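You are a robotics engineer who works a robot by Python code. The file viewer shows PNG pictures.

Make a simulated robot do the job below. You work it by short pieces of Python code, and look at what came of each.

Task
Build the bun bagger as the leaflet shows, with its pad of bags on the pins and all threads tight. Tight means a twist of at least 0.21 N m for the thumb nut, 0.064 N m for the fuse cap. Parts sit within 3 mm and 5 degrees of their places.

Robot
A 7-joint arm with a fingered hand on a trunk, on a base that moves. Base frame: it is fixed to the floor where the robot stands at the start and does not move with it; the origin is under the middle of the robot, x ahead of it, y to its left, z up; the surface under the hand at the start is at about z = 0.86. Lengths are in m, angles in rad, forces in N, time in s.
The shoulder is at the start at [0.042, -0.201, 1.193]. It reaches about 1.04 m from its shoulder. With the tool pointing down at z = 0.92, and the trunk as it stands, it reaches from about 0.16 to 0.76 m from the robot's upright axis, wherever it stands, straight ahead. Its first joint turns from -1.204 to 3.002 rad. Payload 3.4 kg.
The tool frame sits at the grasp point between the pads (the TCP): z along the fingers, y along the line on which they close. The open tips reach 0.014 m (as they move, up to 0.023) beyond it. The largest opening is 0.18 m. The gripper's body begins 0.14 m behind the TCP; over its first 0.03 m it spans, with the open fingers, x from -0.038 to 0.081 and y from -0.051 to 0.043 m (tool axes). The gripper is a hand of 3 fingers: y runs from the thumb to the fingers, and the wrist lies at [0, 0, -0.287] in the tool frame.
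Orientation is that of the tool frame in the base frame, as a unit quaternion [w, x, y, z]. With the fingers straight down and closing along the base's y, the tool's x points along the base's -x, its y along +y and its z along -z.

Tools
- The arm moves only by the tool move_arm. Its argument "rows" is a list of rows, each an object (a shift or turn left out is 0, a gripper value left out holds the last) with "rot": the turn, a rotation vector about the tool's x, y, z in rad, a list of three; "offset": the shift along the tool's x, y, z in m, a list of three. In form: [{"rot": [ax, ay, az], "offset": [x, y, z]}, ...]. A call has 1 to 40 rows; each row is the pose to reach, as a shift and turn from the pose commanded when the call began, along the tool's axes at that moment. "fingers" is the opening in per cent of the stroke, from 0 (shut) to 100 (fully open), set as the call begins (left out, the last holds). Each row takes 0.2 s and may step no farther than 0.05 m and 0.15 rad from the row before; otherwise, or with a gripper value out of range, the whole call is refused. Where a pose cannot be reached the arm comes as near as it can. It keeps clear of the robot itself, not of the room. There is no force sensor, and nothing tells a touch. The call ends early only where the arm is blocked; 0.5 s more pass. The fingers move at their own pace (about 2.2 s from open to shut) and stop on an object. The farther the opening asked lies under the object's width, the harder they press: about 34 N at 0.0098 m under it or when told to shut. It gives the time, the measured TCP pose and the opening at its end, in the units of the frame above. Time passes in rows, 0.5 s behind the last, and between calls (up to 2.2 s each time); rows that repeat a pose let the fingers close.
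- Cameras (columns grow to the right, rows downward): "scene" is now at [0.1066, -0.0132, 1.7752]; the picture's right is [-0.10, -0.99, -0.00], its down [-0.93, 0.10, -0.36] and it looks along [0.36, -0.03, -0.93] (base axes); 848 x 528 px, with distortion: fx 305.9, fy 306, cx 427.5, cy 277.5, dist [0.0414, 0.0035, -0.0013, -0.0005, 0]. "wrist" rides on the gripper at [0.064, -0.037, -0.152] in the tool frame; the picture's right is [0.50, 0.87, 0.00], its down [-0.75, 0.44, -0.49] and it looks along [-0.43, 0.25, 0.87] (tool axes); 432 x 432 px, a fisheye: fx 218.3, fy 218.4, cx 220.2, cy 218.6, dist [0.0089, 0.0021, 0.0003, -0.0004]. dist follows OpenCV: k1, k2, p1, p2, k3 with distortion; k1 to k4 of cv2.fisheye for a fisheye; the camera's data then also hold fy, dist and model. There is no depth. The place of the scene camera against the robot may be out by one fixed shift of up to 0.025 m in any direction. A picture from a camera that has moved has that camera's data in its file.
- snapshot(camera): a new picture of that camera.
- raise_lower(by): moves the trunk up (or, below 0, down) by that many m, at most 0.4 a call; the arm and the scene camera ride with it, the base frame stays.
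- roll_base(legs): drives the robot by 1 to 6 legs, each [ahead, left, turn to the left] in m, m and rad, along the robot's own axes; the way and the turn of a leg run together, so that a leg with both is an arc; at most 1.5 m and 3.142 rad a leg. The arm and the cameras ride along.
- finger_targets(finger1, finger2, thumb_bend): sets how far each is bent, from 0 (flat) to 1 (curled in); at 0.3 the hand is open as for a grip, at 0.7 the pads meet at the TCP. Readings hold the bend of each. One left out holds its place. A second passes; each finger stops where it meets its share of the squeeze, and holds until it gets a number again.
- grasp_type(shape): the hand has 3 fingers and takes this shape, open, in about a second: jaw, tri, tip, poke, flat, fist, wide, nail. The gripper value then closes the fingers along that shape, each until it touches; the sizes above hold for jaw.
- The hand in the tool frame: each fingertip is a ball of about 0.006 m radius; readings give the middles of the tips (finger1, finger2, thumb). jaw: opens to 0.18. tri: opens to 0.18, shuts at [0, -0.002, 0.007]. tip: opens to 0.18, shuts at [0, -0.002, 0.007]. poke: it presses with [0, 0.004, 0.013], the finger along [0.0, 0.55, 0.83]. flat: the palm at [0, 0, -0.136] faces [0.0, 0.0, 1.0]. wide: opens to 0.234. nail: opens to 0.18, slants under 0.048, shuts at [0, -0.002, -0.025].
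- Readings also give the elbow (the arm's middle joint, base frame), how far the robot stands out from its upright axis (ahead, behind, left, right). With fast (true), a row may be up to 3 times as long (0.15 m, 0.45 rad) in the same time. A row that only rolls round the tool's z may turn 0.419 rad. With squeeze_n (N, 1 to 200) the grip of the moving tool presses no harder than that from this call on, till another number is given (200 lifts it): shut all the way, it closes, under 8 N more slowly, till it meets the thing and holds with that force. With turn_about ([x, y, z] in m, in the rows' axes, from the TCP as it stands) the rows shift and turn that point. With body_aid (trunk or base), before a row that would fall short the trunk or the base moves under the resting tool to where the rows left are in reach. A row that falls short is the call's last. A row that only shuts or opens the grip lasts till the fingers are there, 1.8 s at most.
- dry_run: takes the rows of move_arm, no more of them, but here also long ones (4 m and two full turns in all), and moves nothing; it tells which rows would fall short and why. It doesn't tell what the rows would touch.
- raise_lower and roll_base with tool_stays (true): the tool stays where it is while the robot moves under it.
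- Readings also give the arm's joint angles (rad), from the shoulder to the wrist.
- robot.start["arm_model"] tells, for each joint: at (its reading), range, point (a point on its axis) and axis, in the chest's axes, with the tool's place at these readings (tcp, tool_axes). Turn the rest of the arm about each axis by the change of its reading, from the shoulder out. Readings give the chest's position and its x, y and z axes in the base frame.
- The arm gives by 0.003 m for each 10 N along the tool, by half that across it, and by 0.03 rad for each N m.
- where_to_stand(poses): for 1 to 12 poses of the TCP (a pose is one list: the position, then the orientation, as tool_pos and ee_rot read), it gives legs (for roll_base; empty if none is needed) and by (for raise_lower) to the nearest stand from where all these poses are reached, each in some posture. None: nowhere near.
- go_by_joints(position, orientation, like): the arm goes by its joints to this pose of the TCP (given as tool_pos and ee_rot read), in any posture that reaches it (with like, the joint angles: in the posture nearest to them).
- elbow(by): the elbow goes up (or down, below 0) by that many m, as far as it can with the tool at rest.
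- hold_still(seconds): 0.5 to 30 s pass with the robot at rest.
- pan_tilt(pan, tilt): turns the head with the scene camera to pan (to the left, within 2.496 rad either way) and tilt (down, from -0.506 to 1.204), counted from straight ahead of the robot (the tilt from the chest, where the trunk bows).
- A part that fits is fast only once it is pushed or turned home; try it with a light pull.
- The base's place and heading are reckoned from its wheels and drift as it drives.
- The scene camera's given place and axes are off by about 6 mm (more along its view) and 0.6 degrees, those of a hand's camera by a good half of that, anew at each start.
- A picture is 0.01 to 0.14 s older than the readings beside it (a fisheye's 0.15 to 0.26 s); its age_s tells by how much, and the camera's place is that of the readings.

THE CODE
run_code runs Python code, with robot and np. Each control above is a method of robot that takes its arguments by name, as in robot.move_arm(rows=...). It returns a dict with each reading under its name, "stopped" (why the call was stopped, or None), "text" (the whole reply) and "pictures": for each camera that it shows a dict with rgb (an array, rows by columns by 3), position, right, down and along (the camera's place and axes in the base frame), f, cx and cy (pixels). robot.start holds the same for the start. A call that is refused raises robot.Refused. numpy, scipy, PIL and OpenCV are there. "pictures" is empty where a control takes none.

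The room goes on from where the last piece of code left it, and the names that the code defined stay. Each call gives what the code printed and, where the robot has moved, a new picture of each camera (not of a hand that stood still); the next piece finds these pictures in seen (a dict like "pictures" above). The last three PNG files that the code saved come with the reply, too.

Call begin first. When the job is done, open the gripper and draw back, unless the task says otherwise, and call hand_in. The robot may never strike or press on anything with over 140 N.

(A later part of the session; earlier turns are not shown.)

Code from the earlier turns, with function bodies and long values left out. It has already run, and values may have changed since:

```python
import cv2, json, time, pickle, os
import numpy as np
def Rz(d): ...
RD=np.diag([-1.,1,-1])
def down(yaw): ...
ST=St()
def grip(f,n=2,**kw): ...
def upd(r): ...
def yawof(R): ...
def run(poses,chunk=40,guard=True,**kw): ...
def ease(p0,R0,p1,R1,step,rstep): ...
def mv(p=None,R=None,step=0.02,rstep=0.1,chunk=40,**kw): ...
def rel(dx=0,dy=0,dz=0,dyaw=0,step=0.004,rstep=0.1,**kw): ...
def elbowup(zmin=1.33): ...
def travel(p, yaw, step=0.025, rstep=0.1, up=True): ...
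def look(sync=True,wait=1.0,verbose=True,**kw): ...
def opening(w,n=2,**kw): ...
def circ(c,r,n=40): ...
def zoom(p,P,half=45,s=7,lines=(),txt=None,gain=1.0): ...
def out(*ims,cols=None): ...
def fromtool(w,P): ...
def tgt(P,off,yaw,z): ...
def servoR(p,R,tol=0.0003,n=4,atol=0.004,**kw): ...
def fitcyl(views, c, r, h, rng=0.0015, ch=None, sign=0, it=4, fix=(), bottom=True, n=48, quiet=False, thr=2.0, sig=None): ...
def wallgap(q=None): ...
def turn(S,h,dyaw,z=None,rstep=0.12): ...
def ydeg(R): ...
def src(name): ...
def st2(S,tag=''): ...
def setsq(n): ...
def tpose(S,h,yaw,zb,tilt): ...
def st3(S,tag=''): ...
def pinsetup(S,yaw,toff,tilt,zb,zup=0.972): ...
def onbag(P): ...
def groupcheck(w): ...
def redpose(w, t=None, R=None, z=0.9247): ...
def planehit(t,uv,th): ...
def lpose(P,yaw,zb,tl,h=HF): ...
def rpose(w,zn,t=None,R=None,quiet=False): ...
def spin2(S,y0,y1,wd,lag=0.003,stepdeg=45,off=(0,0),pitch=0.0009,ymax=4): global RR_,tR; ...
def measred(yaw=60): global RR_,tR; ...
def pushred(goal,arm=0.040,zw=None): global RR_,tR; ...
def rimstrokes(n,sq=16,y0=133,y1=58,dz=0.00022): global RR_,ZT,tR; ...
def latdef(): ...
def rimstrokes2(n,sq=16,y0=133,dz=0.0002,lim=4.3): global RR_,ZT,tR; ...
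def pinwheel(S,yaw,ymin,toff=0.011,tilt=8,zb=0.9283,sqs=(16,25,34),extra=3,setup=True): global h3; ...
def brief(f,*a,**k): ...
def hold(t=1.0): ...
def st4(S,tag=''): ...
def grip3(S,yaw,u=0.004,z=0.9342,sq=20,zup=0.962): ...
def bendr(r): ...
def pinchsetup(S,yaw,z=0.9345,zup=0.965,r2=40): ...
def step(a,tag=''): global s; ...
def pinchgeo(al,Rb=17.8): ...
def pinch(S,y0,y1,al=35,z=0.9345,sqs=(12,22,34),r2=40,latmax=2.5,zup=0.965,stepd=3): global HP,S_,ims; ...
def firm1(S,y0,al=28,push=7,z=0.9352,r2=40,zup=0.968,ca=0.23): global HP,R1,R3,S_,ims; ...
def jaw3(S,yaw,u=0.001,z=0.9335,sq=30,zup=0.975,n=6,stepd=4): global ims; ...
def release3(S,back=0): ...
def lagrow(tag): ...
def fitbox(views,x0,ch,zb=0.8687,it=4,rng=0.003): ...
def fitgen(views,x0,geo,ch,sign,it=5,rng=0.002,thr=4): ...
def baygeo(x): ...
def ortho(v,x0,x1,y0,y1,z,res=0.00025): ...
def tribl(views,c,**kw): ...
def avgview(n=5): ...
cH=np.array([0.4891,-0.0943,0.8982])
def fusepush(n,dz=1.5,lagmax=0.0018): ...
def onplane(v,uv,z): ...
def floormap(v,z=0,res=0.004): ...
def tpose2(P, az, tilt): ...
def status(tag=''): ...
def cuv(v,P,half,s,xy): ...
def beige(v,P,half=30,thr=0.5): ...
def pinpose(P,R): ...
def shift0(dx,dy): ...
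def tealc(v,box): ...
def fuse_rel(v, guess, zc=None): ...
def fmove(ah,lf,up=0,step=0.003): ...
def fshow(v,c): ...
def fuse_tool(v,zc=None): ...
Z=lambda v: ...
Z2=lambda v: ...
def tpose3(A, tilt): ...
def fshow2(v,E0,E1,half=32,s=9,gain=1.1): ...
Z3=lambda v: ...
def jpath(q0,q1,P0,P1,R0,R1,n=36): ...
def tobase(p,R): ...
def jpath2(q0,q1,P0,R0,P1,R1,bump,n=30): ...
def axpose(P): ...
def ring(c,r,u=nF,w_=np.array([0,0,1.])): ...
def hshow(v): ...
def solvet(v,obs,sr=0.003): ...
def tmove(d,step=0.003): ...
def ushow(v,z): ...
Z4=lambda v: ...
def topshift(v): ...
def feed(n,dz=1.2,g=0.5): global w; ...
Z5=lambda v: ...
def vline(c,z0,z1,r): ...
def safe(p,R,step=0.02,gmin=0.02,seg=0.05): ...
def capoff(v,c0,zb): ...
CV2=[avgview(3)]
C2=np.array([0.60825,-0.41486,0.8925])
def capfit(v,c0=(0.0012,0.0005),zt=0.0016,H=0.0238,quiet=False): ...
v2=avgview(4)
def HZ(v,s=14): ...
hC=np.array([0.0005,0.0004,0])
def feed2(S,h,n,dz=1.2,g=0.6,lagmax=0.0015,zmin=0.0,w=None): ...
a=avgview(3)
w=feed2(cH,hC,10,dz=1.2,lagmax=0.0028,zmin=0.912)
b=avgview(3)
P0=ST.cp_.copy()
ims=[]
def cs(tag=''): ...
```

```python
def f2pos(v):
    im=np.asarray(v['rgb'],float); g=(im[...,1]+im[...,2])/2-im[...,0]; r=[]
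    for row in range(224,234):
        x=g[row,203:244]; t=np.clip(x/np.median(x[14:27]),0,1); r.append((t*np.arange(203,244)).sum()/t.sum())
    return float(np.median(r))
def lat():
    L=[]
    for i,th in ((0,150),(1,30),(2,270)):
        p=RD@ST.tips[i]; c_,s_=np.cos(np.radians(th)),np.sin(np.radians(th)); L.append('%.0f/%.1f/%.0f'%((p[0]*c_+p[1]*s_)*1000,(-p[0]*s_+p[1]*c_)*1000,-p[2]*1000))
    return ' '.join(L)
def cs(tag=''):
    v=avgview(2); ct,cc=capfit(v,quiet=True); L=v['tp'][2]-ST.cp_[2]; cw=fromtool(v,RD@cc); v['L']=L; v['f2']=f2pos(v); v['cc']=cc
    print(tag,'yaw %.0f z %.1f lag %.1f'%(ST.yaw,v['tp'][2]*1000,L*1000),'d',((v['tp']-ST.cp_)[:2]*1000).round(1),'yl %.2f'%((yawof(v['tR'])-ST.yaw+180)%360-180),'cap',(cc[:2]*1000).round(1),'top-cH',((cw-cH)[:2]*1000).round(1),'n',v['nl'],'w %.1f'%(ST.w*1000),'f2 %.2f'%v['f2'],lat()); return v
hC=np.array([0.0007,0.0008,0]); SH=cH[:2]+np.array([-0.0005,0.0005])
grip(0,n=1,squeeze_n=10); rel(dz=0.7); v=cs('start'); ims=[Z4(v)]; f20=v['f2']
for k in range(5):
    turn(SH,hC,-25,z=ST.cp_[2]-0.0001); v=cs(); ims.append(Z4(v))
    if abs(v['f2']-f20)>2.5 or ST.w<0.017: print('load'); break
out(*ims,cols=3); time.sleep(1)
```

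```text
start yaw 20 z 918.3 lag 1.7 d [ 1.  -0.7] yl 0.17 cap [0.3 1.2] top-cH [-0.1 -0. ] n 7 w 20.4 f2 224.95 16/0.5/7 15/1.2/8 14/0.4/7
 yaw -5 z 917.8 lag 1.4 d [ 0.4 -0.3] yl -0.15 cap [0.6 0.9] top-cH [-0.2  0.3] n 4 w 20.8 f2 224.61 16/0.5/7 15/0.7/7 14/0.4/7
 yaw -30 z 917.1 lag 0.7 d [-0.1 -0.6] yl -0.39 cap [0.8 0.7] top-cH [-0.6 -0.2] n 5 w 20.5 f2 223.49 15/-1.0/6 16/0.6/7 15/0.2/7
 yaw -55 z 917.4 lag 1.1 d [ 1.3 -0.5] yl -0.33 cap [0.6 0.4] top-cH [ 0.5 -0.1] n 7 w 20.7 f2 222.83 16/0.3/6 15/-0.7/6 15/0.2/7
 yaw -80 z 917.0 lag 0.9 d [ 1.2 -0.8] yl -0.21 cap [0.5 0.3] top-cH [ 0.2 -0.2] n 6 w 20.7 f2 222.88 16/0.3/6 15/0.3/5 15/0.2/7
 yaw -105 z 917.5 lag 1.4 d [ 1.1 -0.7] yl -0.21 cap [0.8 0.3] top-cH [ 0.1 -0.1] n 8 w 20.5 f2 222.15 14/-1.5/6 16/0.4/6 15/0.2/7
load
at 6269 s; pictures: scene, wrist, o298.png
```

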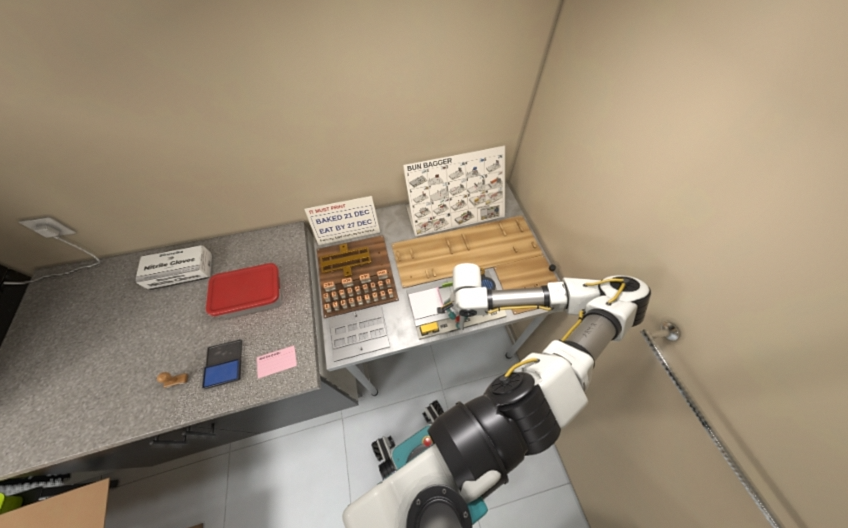

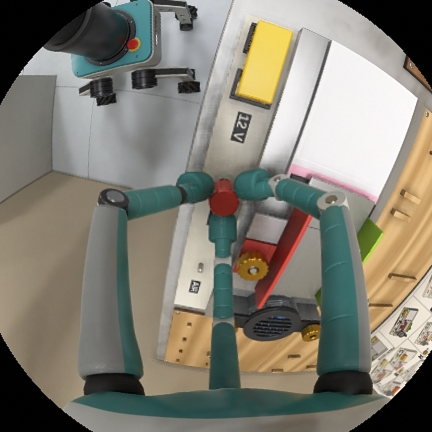

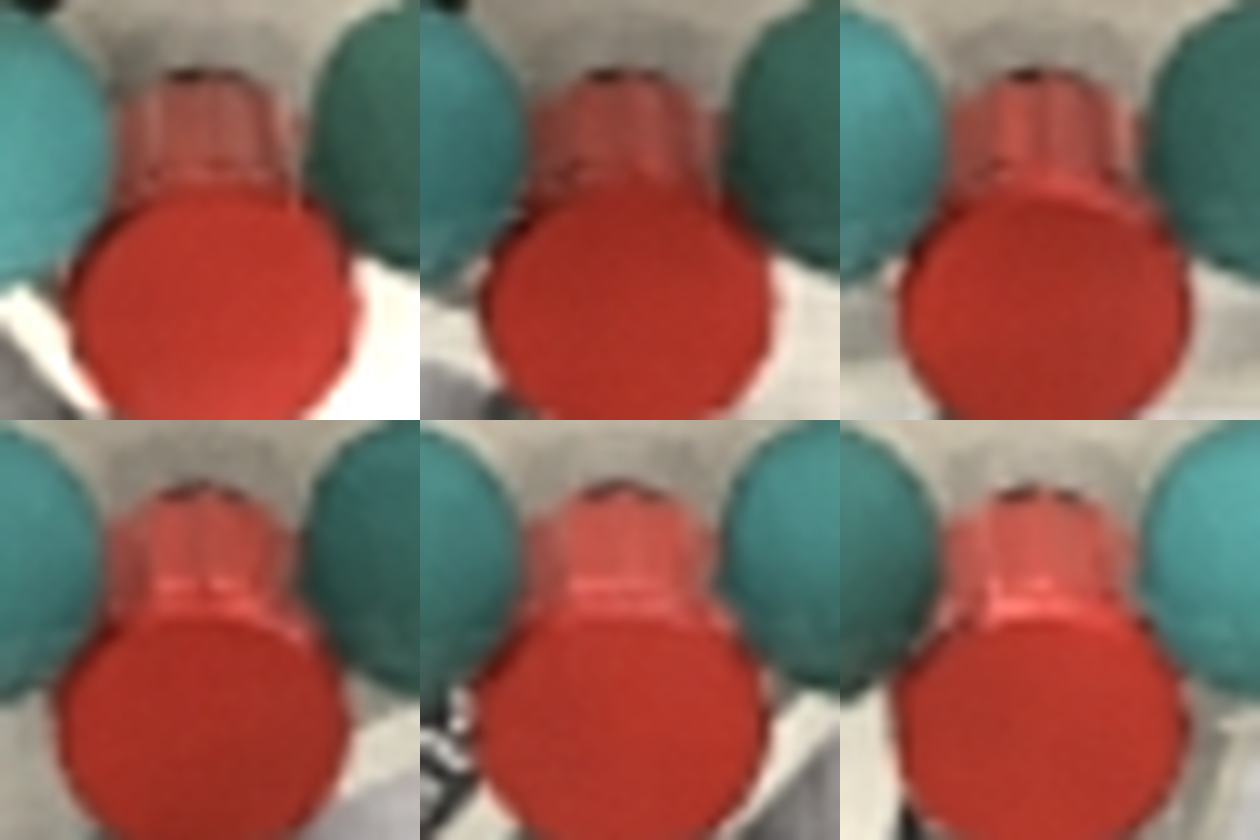

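```python
SH=cH[:2]+np.array([-0.0008,0.0006]); ims=[]
for k in range(4):
    turn(SH,hC,-22,z=ST.cp_[2]-0.0001); v=cs(); ims.append(Z4(v))
    if v['f2']>225.5 or ST.w<0.017: print('load'); break
print(ST.q)
out(*ims,cols=2); time.sleep(1)
```

```text
yaw -127 z 918.5 lag 2.5 d [ 1.4 -0.5] yl -0.05 cap [1.2 0.6] top-cH [ 0.1 -0.2] n 3 w 20.6 f2 221.59 14/-1.5/6 15/-0.9/6 15/0.2/7
 yaw -149 z 917.3 lag 1.4 d [ 1.2 -0.8] yl 0.04 cap [1.  1.1] top-cH [ 0.3 -0.6] n 8 w 20.6 f2 221.51 14/-1.5/6 16/-0.1/6 15/0.2/7
 yaw -171 z 916.9 lag 1.1 d [ 0.9 -0.8] yl -0.26 cap [1.2 0.9] top-cH [-0.4 -0.3] n 5 w 20.6 f2 220.82 14/-1.5/6 16/-0.1/6 15/0.2/7
p [490.2 -93.9 916. ] yaw 166.9 z [ 0.002 -0.002 -1.   ] w 0.0196 q [ 0.08  1.25 -0.48  2.39  1.06 -1.55  3.  ] elb [ 0.271 -0.387  1.229] trunk [-0.467, 0.076] t 6276.1
Traceback (most recent call last):
  File "code400", line 3, in <module>
    turn(SH,hC,-22,z=ST.cp_[2]-0.0001); v=cs(); ims.append(Z4(v))
    ~~~~^^^^^^^^^^^^^^^^^^^^^^^^^^^^^^
Halt: elbow guard
at 6276 s; pictures: scene, wrist
```

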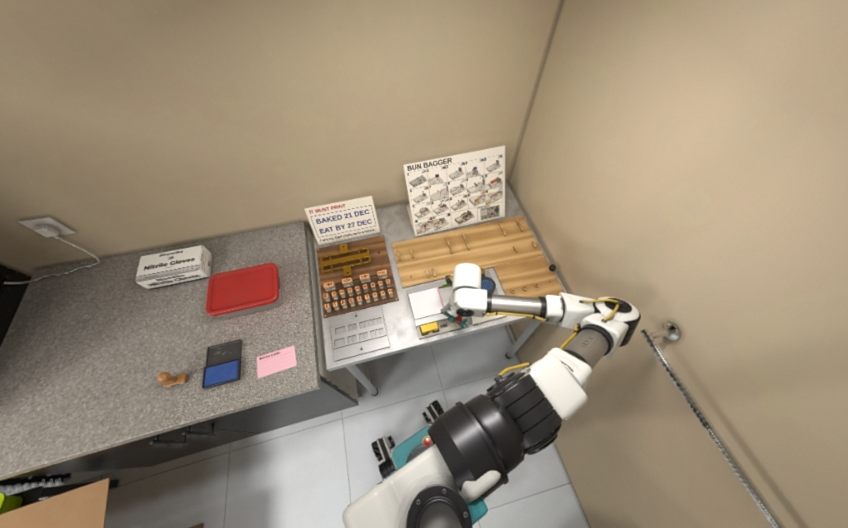

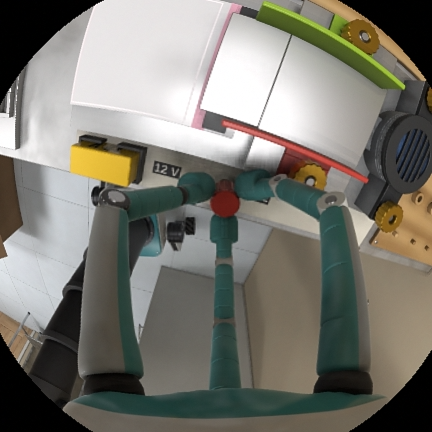

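```python
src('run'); print(wallgap(),yawof(ST.cR_),ST.cp_*1000); ST.yaw=-193
```

```text
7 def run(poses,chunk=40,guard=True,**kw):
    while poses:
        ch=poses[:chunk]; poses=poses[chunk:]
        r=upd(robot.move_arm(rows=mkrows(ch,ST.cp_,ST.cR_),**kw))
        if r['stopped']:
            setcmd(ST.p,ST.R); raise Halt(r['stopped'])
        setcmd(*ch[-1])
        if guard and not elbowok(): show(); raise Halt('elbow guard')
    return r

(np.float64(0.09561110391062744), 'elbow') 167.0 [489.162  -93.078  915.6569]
at 6276 s; pictures: none, as the robot has not moved
```

```python
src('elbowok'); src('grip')
def rungn(p,R,n=3,**kw): return run(ease(ST.cp_,ST.cR_,np.array(p),R,0.006,0.12),guard=False,**kw)
upd(robot.move_arm(rows=[{'offset':[0,0,0]}]*3,fingers=0.034/0.18*100)); print(ST.w)
rungn(ST.cp_+[0,0,0.035],ST.cR_)
rungn(ST.cp_,down(-150)); ST.yaw=-150
status(); elbowup(1.33); status()
travel([cH[0],cH[1],0.952],-100); elbowup(1.33); va=avgview(3)
travel([cH[0],cH[1],0.952],20); vb=avgview(3); 
travel([cH[0],cH[1],0.952],100); vc=avgview(3); status()
c,r,h=fitcyl([va,vb,vc],[cH[0],cH[1],0.918],0.011,0.0238,rng=0.002,fix=('h',))
out(*[zoom(x,c-[0,0,0.01],26,10,gain=1.3,lines=[circ(c,r),circ(c-[0,0,h],r)]) for x in (va,vb,vc)],cols=3); time.sleep(1)
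```

```text
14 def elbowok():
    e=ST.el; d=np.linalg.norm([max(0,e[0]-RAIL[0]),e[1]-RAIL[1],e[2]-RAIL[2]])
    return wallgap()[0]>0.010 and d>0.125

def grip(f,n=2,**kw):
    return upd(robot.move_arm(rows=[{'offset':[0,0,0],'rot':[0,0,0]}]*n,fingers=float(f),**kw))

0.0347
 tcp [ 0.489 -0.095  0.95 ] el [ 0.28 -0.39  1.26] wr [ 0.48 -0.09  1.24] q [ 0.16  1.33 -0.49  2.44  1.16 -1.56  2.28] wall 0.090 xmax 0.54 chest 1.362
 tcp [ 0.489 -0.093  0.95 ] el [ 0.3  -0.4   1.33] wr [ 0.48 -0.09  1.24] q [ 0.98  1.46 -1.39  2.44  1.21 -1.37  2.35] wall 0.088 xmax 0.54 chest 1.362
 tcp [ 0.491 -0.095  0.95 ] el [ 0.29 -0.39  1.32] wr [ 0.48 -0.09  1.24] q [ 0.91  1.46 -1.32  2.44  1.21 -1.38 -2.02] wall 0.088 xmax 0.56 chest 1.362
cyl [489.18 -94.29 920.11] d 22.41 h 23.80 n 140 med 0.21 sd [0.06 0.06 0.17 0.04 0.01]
at 6300 s; pictures: scene, wrist, o299.png
```

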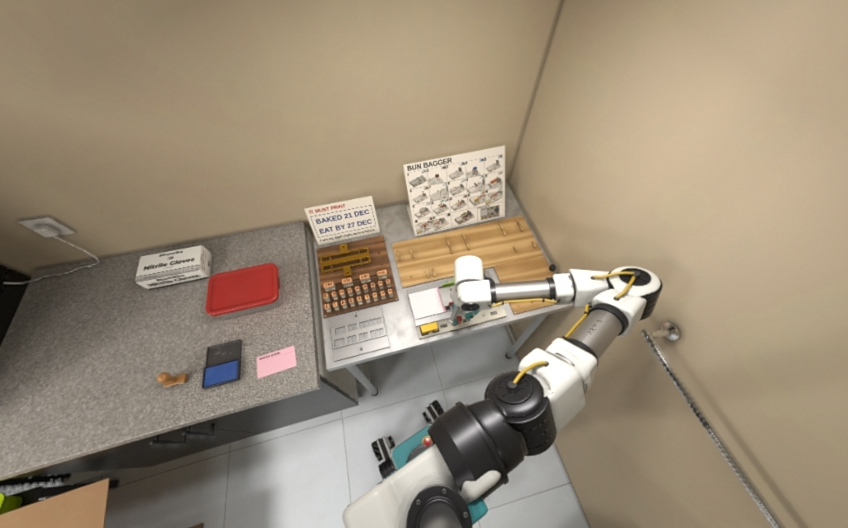

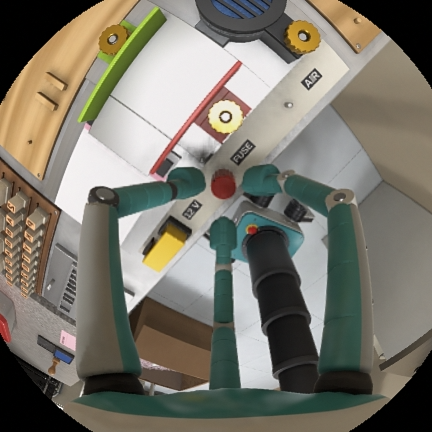

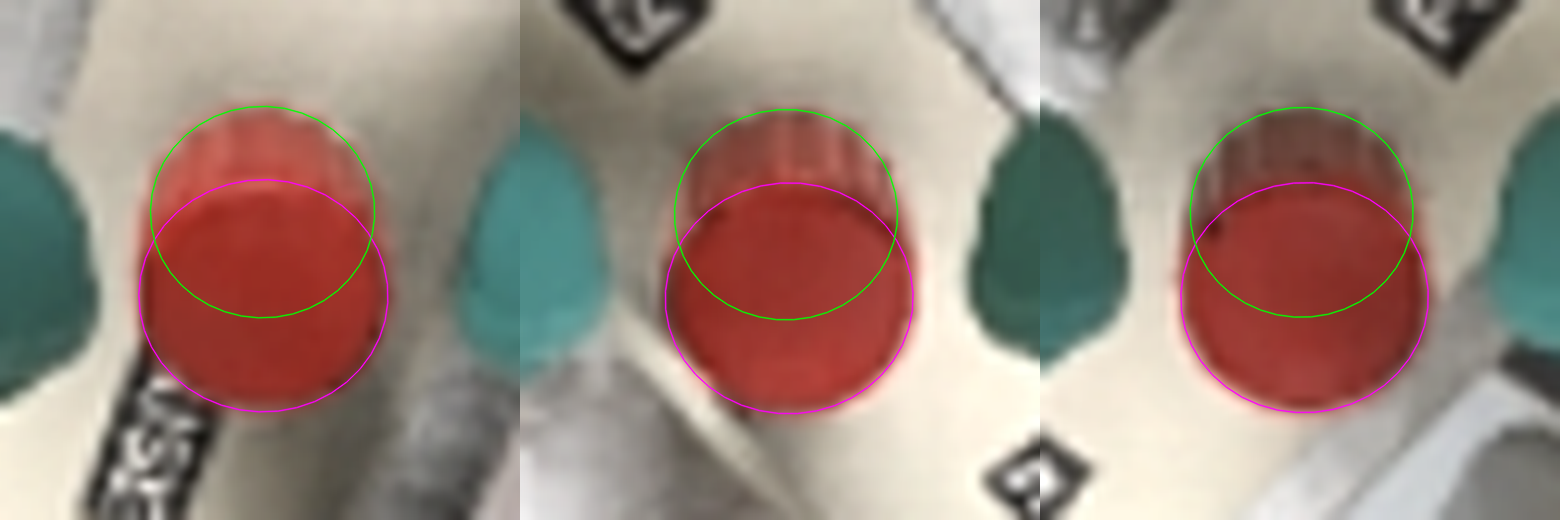

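```python
cb,_,_=fitcyl(CV2,C2,0.011,0.0238,rng=0.002,fix=('h',)); ZT=0.9201; TURNED=213
def capgrip(yaw,z,sq=10):
    opening(0.032,n=1)
    travel(tgt(cH,hC,yaw,max(ST.cp_[2],z+0.012)),yaw); elbowup(1.33)
    mv(tgt(cH,hC,yaw,z),yaw,step=0.005)
    w=servoR(tgt(cH,hC,yaw,z),down(yaw),tol=0.0005,n=2,atol=0.03); v0=avgview(2); f0=f2pos(v0)
    SH=(ST.cp_+Rz(yaw)@hC)[:2]
    grip(0,n=1,squeeze_n=sq); hold(1.0); return SH
def capstroke(SH,total,st,pitch=0.001,dmax=1.6):
    global TURNED
    v=cs('grip'); f0=v['f2']; ims=[Z4(v)]; done=0; lo=f0
    while done<total-1:
        a=min(st,total-done); turn(SH,hC,-a,z=ST.cp_[2]-pitch*a/360); done+=a; TURNED+=a; v=cs(); ims.append(Z4(v)); lo=min(lo,v['f2'])
        if v['f2']-lo>dmax or ST.w<0.017: print('load'); break
    return ims,done
SH=capgrip(105,0.9185); ims,done=capstroke(SH,250,25); print(TURNED)
out(*ims,cols=4); time.sleep(1)
```

```text
cyl [ 608.38 -414.86  890.75] d 22.16 h 23.80 n 137 med 0.38 sd [0.08 0.08 0.21 0.05 0.01]
servo 1 err [-0.35  0.19  0.52] ang [ 3.9 -3.6  6.9] n 10
grip yaw 105 z 917.7 lag -0.3 d [-0.1  0.1] yl -0.36 cap [0.8 1.1] top-cH [-0.  0.] n 10 w 18.8 f2 226.39 16/0.4/6 16/0.4/8 14/-0.3/8
 yaw 80 z 918.6 lag 0.7 d [0.5 0.4] yl 0.18 cap [0.2 1.4] top-cH [ 0.2 -0.3] n 9 w 18.6 f2 222.50 16/-0.8/6 17/0.8/8 14/-0.3/8
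 yaw 55 z 917.9 lag 0.1 d [-0.1  0.4] yl 0.39 cap [0.2 0.6] top-cH [ 0.1 -0.3] n 7 w 19.0 f2 223.03 16/0.0/7 16/-0.7/6 15/0.1/6
 yaw 30 z 918.1 lag 0.3 d [-0.2  0.2] yl 0.24 cap [0.4 0.6] top-cH [ 0.  -0.3] n 7 w 18.4 f2 223.75 16/0.0/7 16/-0.7/6 15/0.1/6
 yaw 5 z 917.6 lag -0.1 d [-0.3  0.4] yl 0.51 cap [0.3 0.5] top-cH [-0.4 -0.1] n 6 w 18.5 f2 224.00 16/0.0/7 16/-0.7/6 15/0.1/6
 yaw -20 z 917.7 lag 0.1 d [-1.   0.8] yl 0.26 cap [0.8 0.3] top-cH [-0.8  0.1] n 4 w 18.8 f2 223.95 14/-0.2/8 16/-0.7/6 15/0.1/6
 yaw -45 z 916.3 lag -1.2 d [2.4 1.4] yl 0.64 cap [0.7 0.2] top-cH [2.3 0.8] n 3 w 18.5 f2 222.85 17/0.1/7 16/-0.7/6 15/0.1/6
 yaw -70 z 917.8 lag 0.3 d [0.3 0.6] yl -0.02 cap [0.9 0.1] top-cH [0. 0.] n 5 w 19.7 f2 222.06 14/-0.8/7 15/-0.6/7 15/0.1/6
 yaw -95 z 916.7 lag -0.7 d [0.4 0.3] yl 0.24 cap [2.1 0.3] top-cH [ 0.1 -1.2] n 7 w 19.9 f2 221.97 14/-0.8/7 16/0.6/7 15/0.1/6
 yaw -120 z 917.7 lag 0.3 d [0.5 0.1] yl 0.41 cap [1.  0.1] top-cH [ 0.1 -0. ] n 3 w 19.1 f2 222.10 14/0.6/8 16/0.6/7 15/0.1/6
 yaw -145 z 915.0 lag -2.3 d [-0.1  0.1] yl 0.23 cap [1.3 0.9] top-cH [-0.2 -0.5] n 3 w 19.1 f2 221.62 14/-0.3/7 16/0.6/7 15/0.1/6
463
at 6328 s; pictures: scene, wrist, o300.png
```

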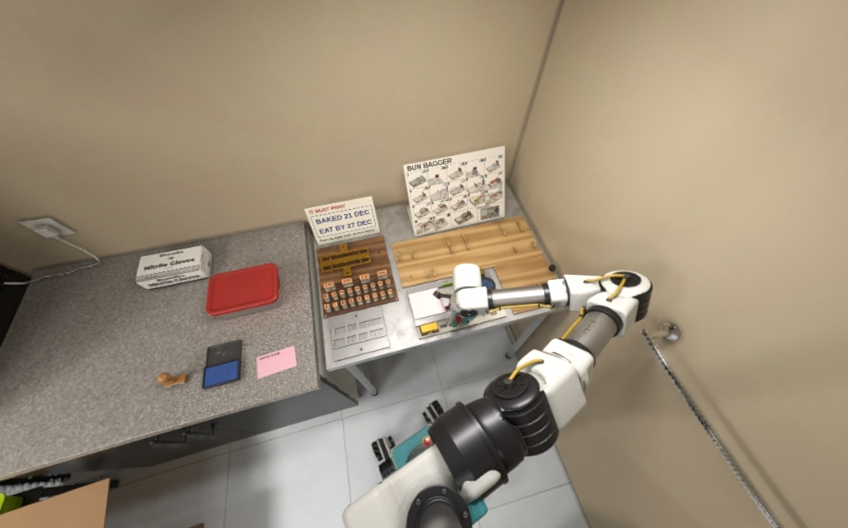

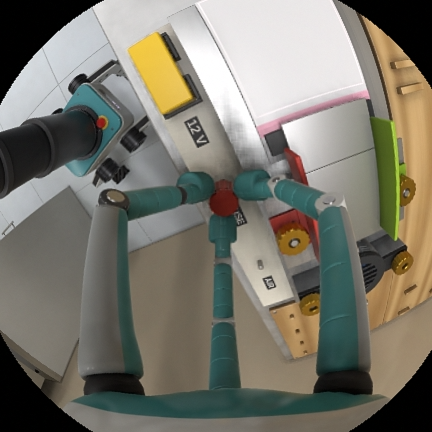

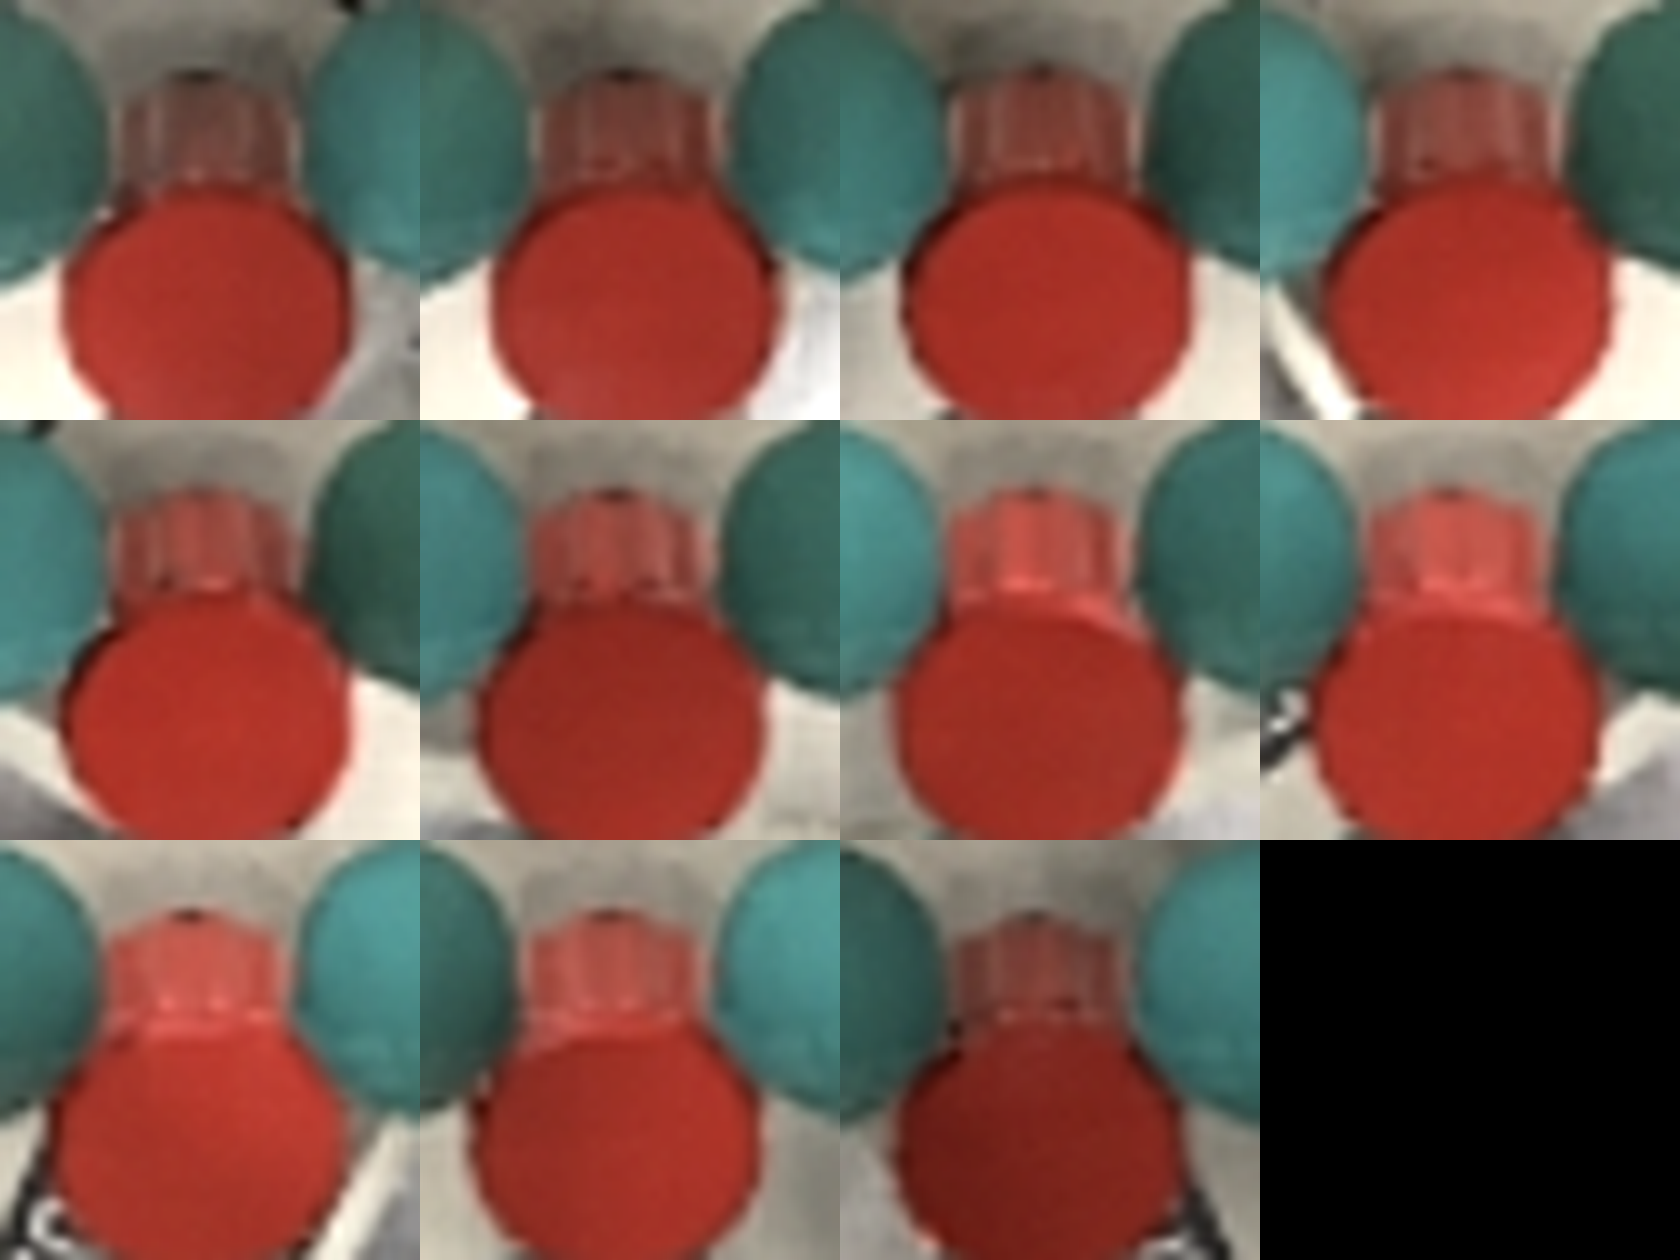

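```python
turn(SH,hC,0.01); v=cs('before'); ims=[Z4(v)]
rel(dz=2.0); v=cs('pull 2'); ims.append(Z4(v))
rel(dz=1.5); v=cs('pull 3.5'); ims.append(Z4(v))
rel(dz=-3.5)
def capheight():
    opening(0.034,n=2); mv([ST.cp_[0],ST.cp_[1],0.952],step=0.006); V=[]
    for yw in (-100,20,100):
        travel([cH[0],cH[1],0.952],yw); elbowup(1.33); V.append(avgview(4))
    c,r,h=fitcyl(V,[cH[0],cH[1],0.919],0.011,0.0238,rng=0.002,fix=('h',)); return V,c,r,h
V,c,r,h=capheight()
out(*ims,*[cv2.resize(zoom(x,c-[0,0,0.01],26,10,gain=1.3,lines=[circ(c,r),circ(c-[0,0,h],r)]),(420,420)) for x in V],cols=3); time.sleep(1)
```

```text
before yaw -145 z 914.6 lag -2.6 d [-0.1  0.1] yl 0.22 cap [1.3 0.9] top-cH [-0.2 -0.5] n 3 w 19.1 f2 221.63 14/-0.3/7 16/0.6/7 15/0.1/6
pull 2 yaw -145 z 917.7 lag -1.6 d [0.2 0.3] yl 0.19 cap [0.9 0.5] top-cH [0.2 0.2] n 7 w 18.6 f2 221.71 14/-0.3/7 16/0.6/7 15/0.1/6
pull 3.5 yaw -145 z 918.4 lag -2.3 d [0.3 0.3] yl 0.18 cap [0.7 0.4] top-cH [0.4 0.4] n 7 w 18.6 f2 221.69 14/-0.3/7 16/0.6/7 15/0.1/6
cyl [489.16 -94.32 919.52] d 22.28 h 23.80 n 140 med 0.20 sd [0.06 0.06 0.17 0.04 0.01]
at 6350 s; pictures: scene, wrist, o301.png
```

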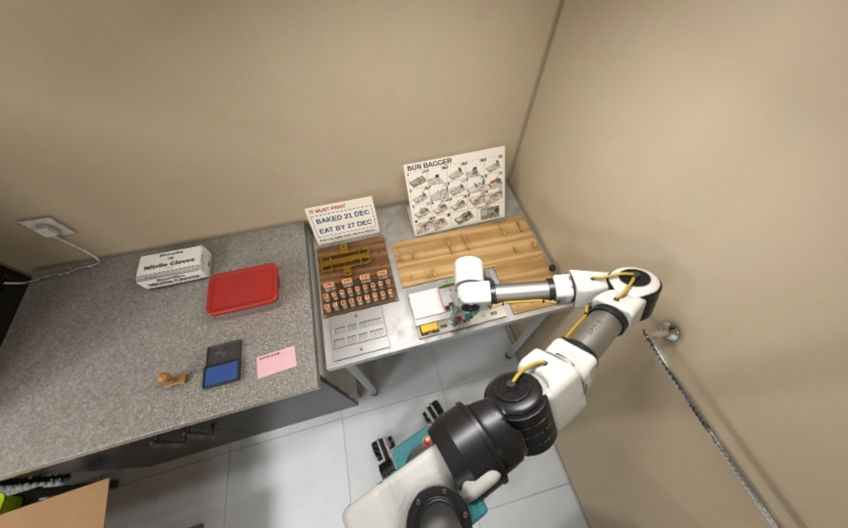

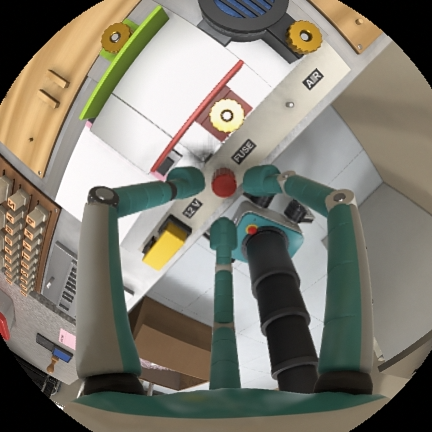

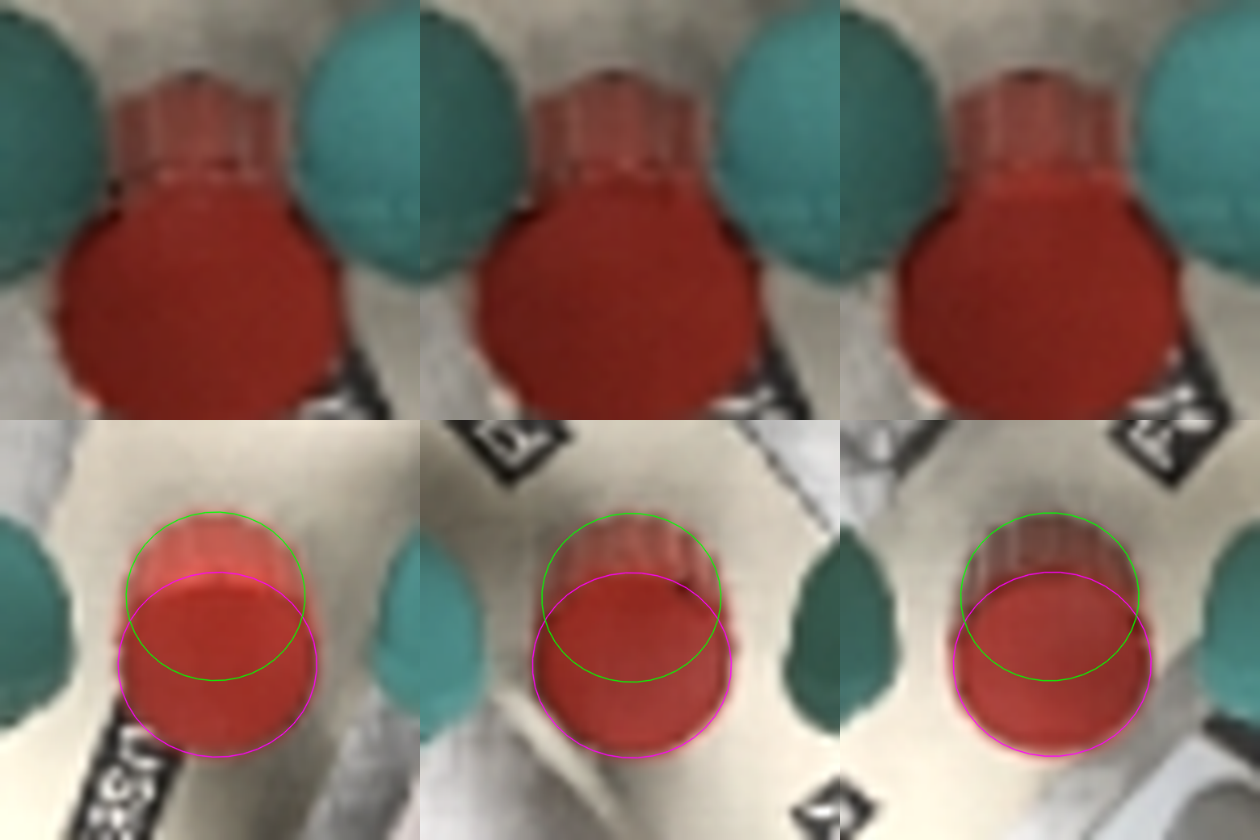

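```python
def capstroke(SH,total,st,pitch=0.001,dmax=2.2):
    global TURNED
    v=cs('grip'); ims=[Z4(v)]; done=0; load=False
    while done<total-1:
        a=min(st,total-done); turn(SH,hC,-a,z=ST.cp_[2]-pitch*a/360); done+=a; TURNED+=a; v=cs(); ims.append(Z4(v))
        rel_=v['f2']-(v['cc'][:2]@[-0.5,0.866])*1000*1.3
        if rel_>222.8+dmax or ST.w<0.016: print('load',rel_); load=True; break
    return ims,load
SH=capgrip(90,0.918); ims,load=capstroke(SH,240,30); print(TURNED)
out(*ims,cols=4); time.sleep(1)
```

```text
servo 0 err [ 0.12 -0.44  0.02] ang [ 1.3  3.4 -5.2] n 11
grip yaw 90 z 917.6 lag -0.4 d [ 0.  -0.1] yl 0.31 cap [0.3 0.5] top-cH [ 0.1 -0.1] n 11 w 18.4 f2 223.51 16/-0.4/7 15/-0.2/7 15/0.0/6
 yaw 60 z 917.5 lag -0.4 d [-0.   0.1] yl -0.03 cap [-0.1  0.3] top-cH [-0.1 -0.4] n 7 w 18.6 f2 222.70 16/-0.4/7 15/-0.2/7 15/0.0/6
 yaw 30 z 917.7 lag -0.1 d [0.1 0.2] yl -0.17 cap [0.5 0.1] top-cH [ 0.2 -0.1] n 5 w 19.6 f2 223.68 15/0.5/7 16/0.2/7 15/0.0/6
 yaw 0 z 917.7 lag -0.1 d [-0.   0.6] yl -0.16 cap [ 0.3 -0.3] top-cH [-0.5 -0. ] n 5 w 19.1 f2 223.61 16/1.2/8 15/-0.6/7 14/0.0/6
loc: only 2 landmarks
 yaw -30 z 916.0 lag -1.6 d [-0.5  2.9] yl -0.12 cap [ 0.6 -0. ] top-cH [-1.1  2.6] n 2 w 19.1 f2 223.42 14/-0.1/7 15/-0.6/7 14/0.0/6
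 yaw -60 z 917.8 lag 0.3 d [0.9 0. ] yl -0.14 cap [ 0.6 -0.1] top-cH [-0.   0.1] n 3 w 19.0 f2 222.74 15/0.9/7 17/0.1/6 14/0.0/6
 yaw -90 z 916.6 lag -0.9 d [0.8 0.3] yl -0.10 cap [1.5 0.3] top-cH [ 0.1 -0.1] n 7 w 19.0 f2 221.37 16/-0.3/6 17/-2.0/6 14/0.0/6
 yaw -120 z 916.8 lag -0.6 d [ 0.8 -0.1] yl -0.19 cap [1.2 0.5] top-cH [0.2 0.1] n 3 w 19.0 f2 221.90 16/-0.9/7 17/-0.2/8 14/0.0/6
 yaw -150 z 916.7 lag -0.6 d [ 0.  -0.3] yl -0.08 cap [0.6 0.8] top-cH [0.  0.2] n 8 w 18.9 f2 222.15 16/-0.4/7 17/-0.2/8 14/-0.2/6
703
at 6375 s; pictures: scene, wrist, o302.png
```

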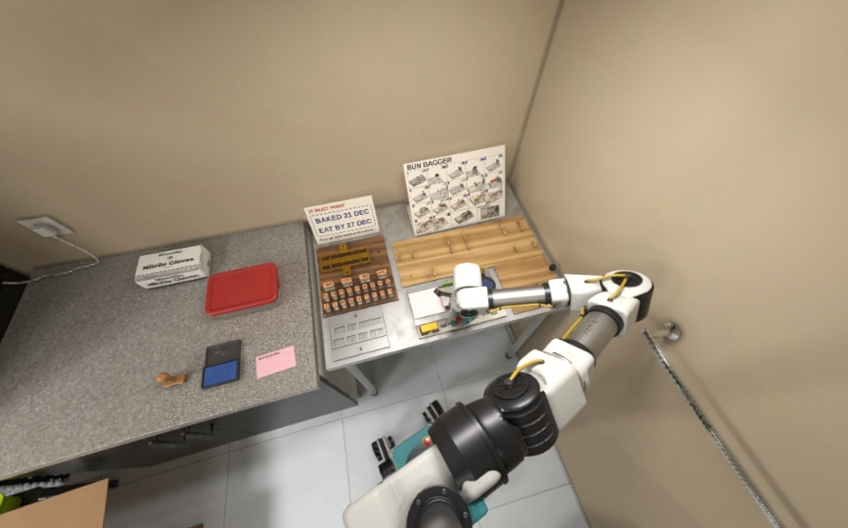

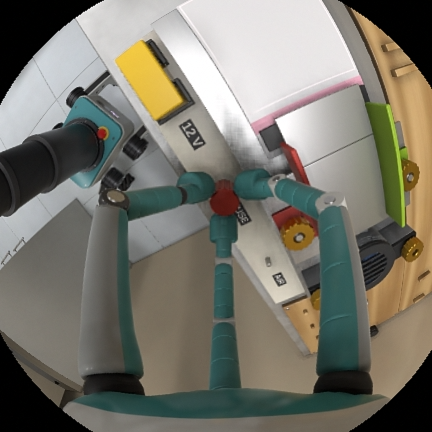

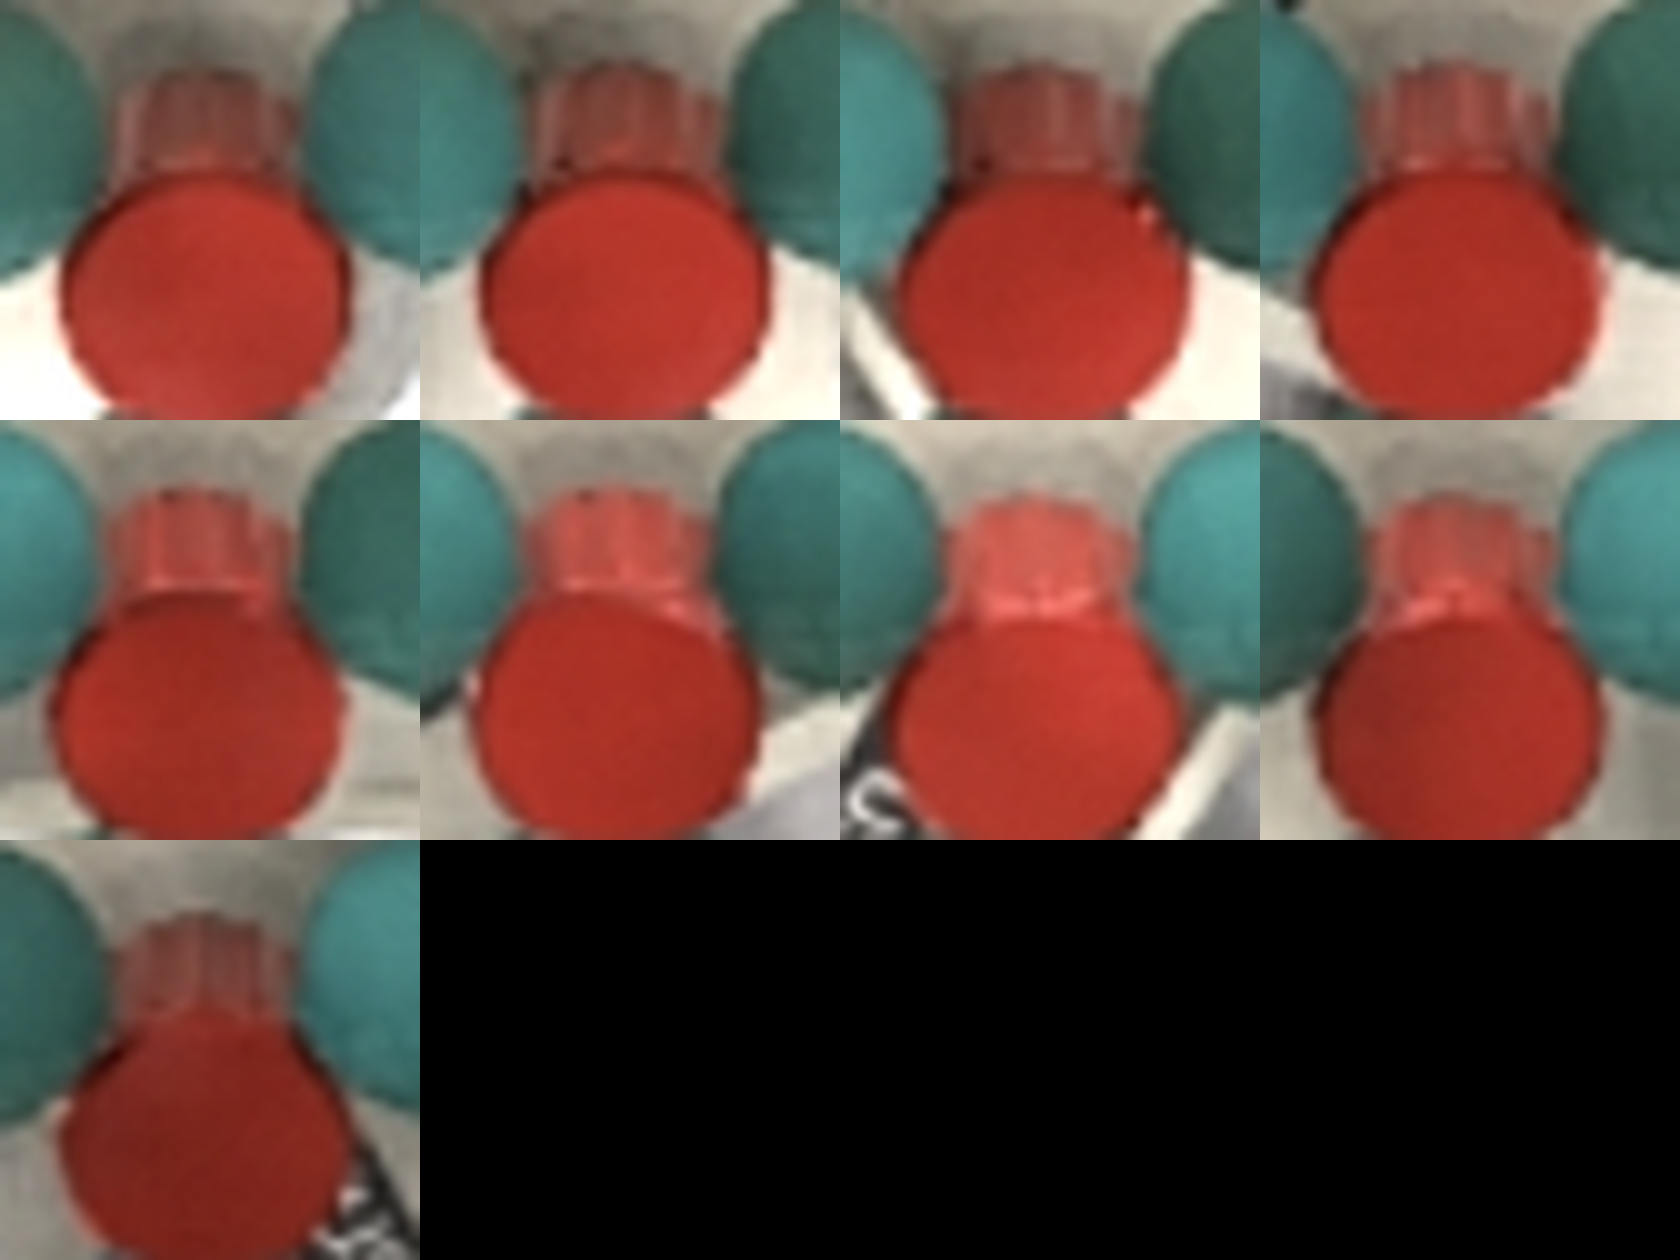

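```python
V,c,r,h=capheight()
SH=capgrip(90,c[2]-0.0016); ims,load=capstroke(SH,240,30); print(TURNED)
out(*ims,cols=4); time.sleep(1)
```

```text
cyl [489.17 -94.28 918.47] d 22.30 h 23.80 n 139 med 0.20 sd [0.06 0.06 0.17 0.04 0.01]
servo 1 err [-0.06  0.27 -0.61] ang [-4.   0.3  2.8] n 12
grip yaw 90 z 917.1 lag -0.4 d [ 0.2 -0.2] yl -0.19 cap [0.8 0.8] top-cH [ 0.2 -0.3] n 11 w 19.2 f2 223.57 15/0.4/7 17/1.4/7 13/0.0/6
 yaw 60 z 916.2 lag -1.1 d [-0.6 -0.1] yl 0.30 cap [1.2 0.4] top-cH [ 0.  -0.1] n 7 w 20.5 f2 222.17 16/-0.5/5 16/0.3/7 15/0.4/8
 yaw 30 z 916.6 lag -0.7 d [-1.1  0.3] yl 0.14 cap [1.6 0.2] top-cH [-0.  0.] n 5 w 20.6 f2 223.77 16/-0.4/6 16/0.3/7 15/0.4/8
 yaw 0 z 916.1 lag -1.1 d [-1.5  0.9] yl 0.16 cap [1.4 0.3] top-cH [-0.8  0.1] n 3 w 19.4 f2 223.64 16/-0.4/6 18/-1.5/7 15/0.4/8
 yaw -30 z 915.8 lag -1.4 d [-1.4  0.5] yl 0.09 cap [1.5 0.6] top-cH [-0.7 -0.3] n 4 w 19.1 f2 223.46 16/-0.4/6 18/-1.5/7 15/0.4/8
 yaw -60 z 916.4 lag -0.7 d [-0.6  1. ] yl 0.06 cap [1.5 0.9] top-cH [-0.1  0.1] n 3 w 19.1 f2 222.78 16/-0.4/6 18/-1.5/7 14/0.2/8
 yaw -90 z 915.9 lag -1.1 d [-0.4  0.9] yl 0.20 cap [1.2 1.1] top-cH [-0.   0.1] n 7 w 19.0 f2 222.65 15/-0.6/7 18/-0.6/6 14/0.2/8
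 yaw -120 z 914.9 lag -2.0 d [-0.4  0.7] yl 0.20 cap [1.1 1.4] top-cH [ 0.  -0.2] n 3 w 19.0 f2 223.19 16/-0.7/7 17/1.0/7 14/0.2/8
 yaw -150 z 915.6 lag -1.2 d [-0.   0.5] yl 0.16 cap [0.9 1. ] top-cH [-0.1 -0. ] n 7 w 19.1 f2 222.13 16/0.2/7 16/-0.1/7 15/-0.3/7
943
at 6420 s; pictures: scene, wrist, o303.png
```

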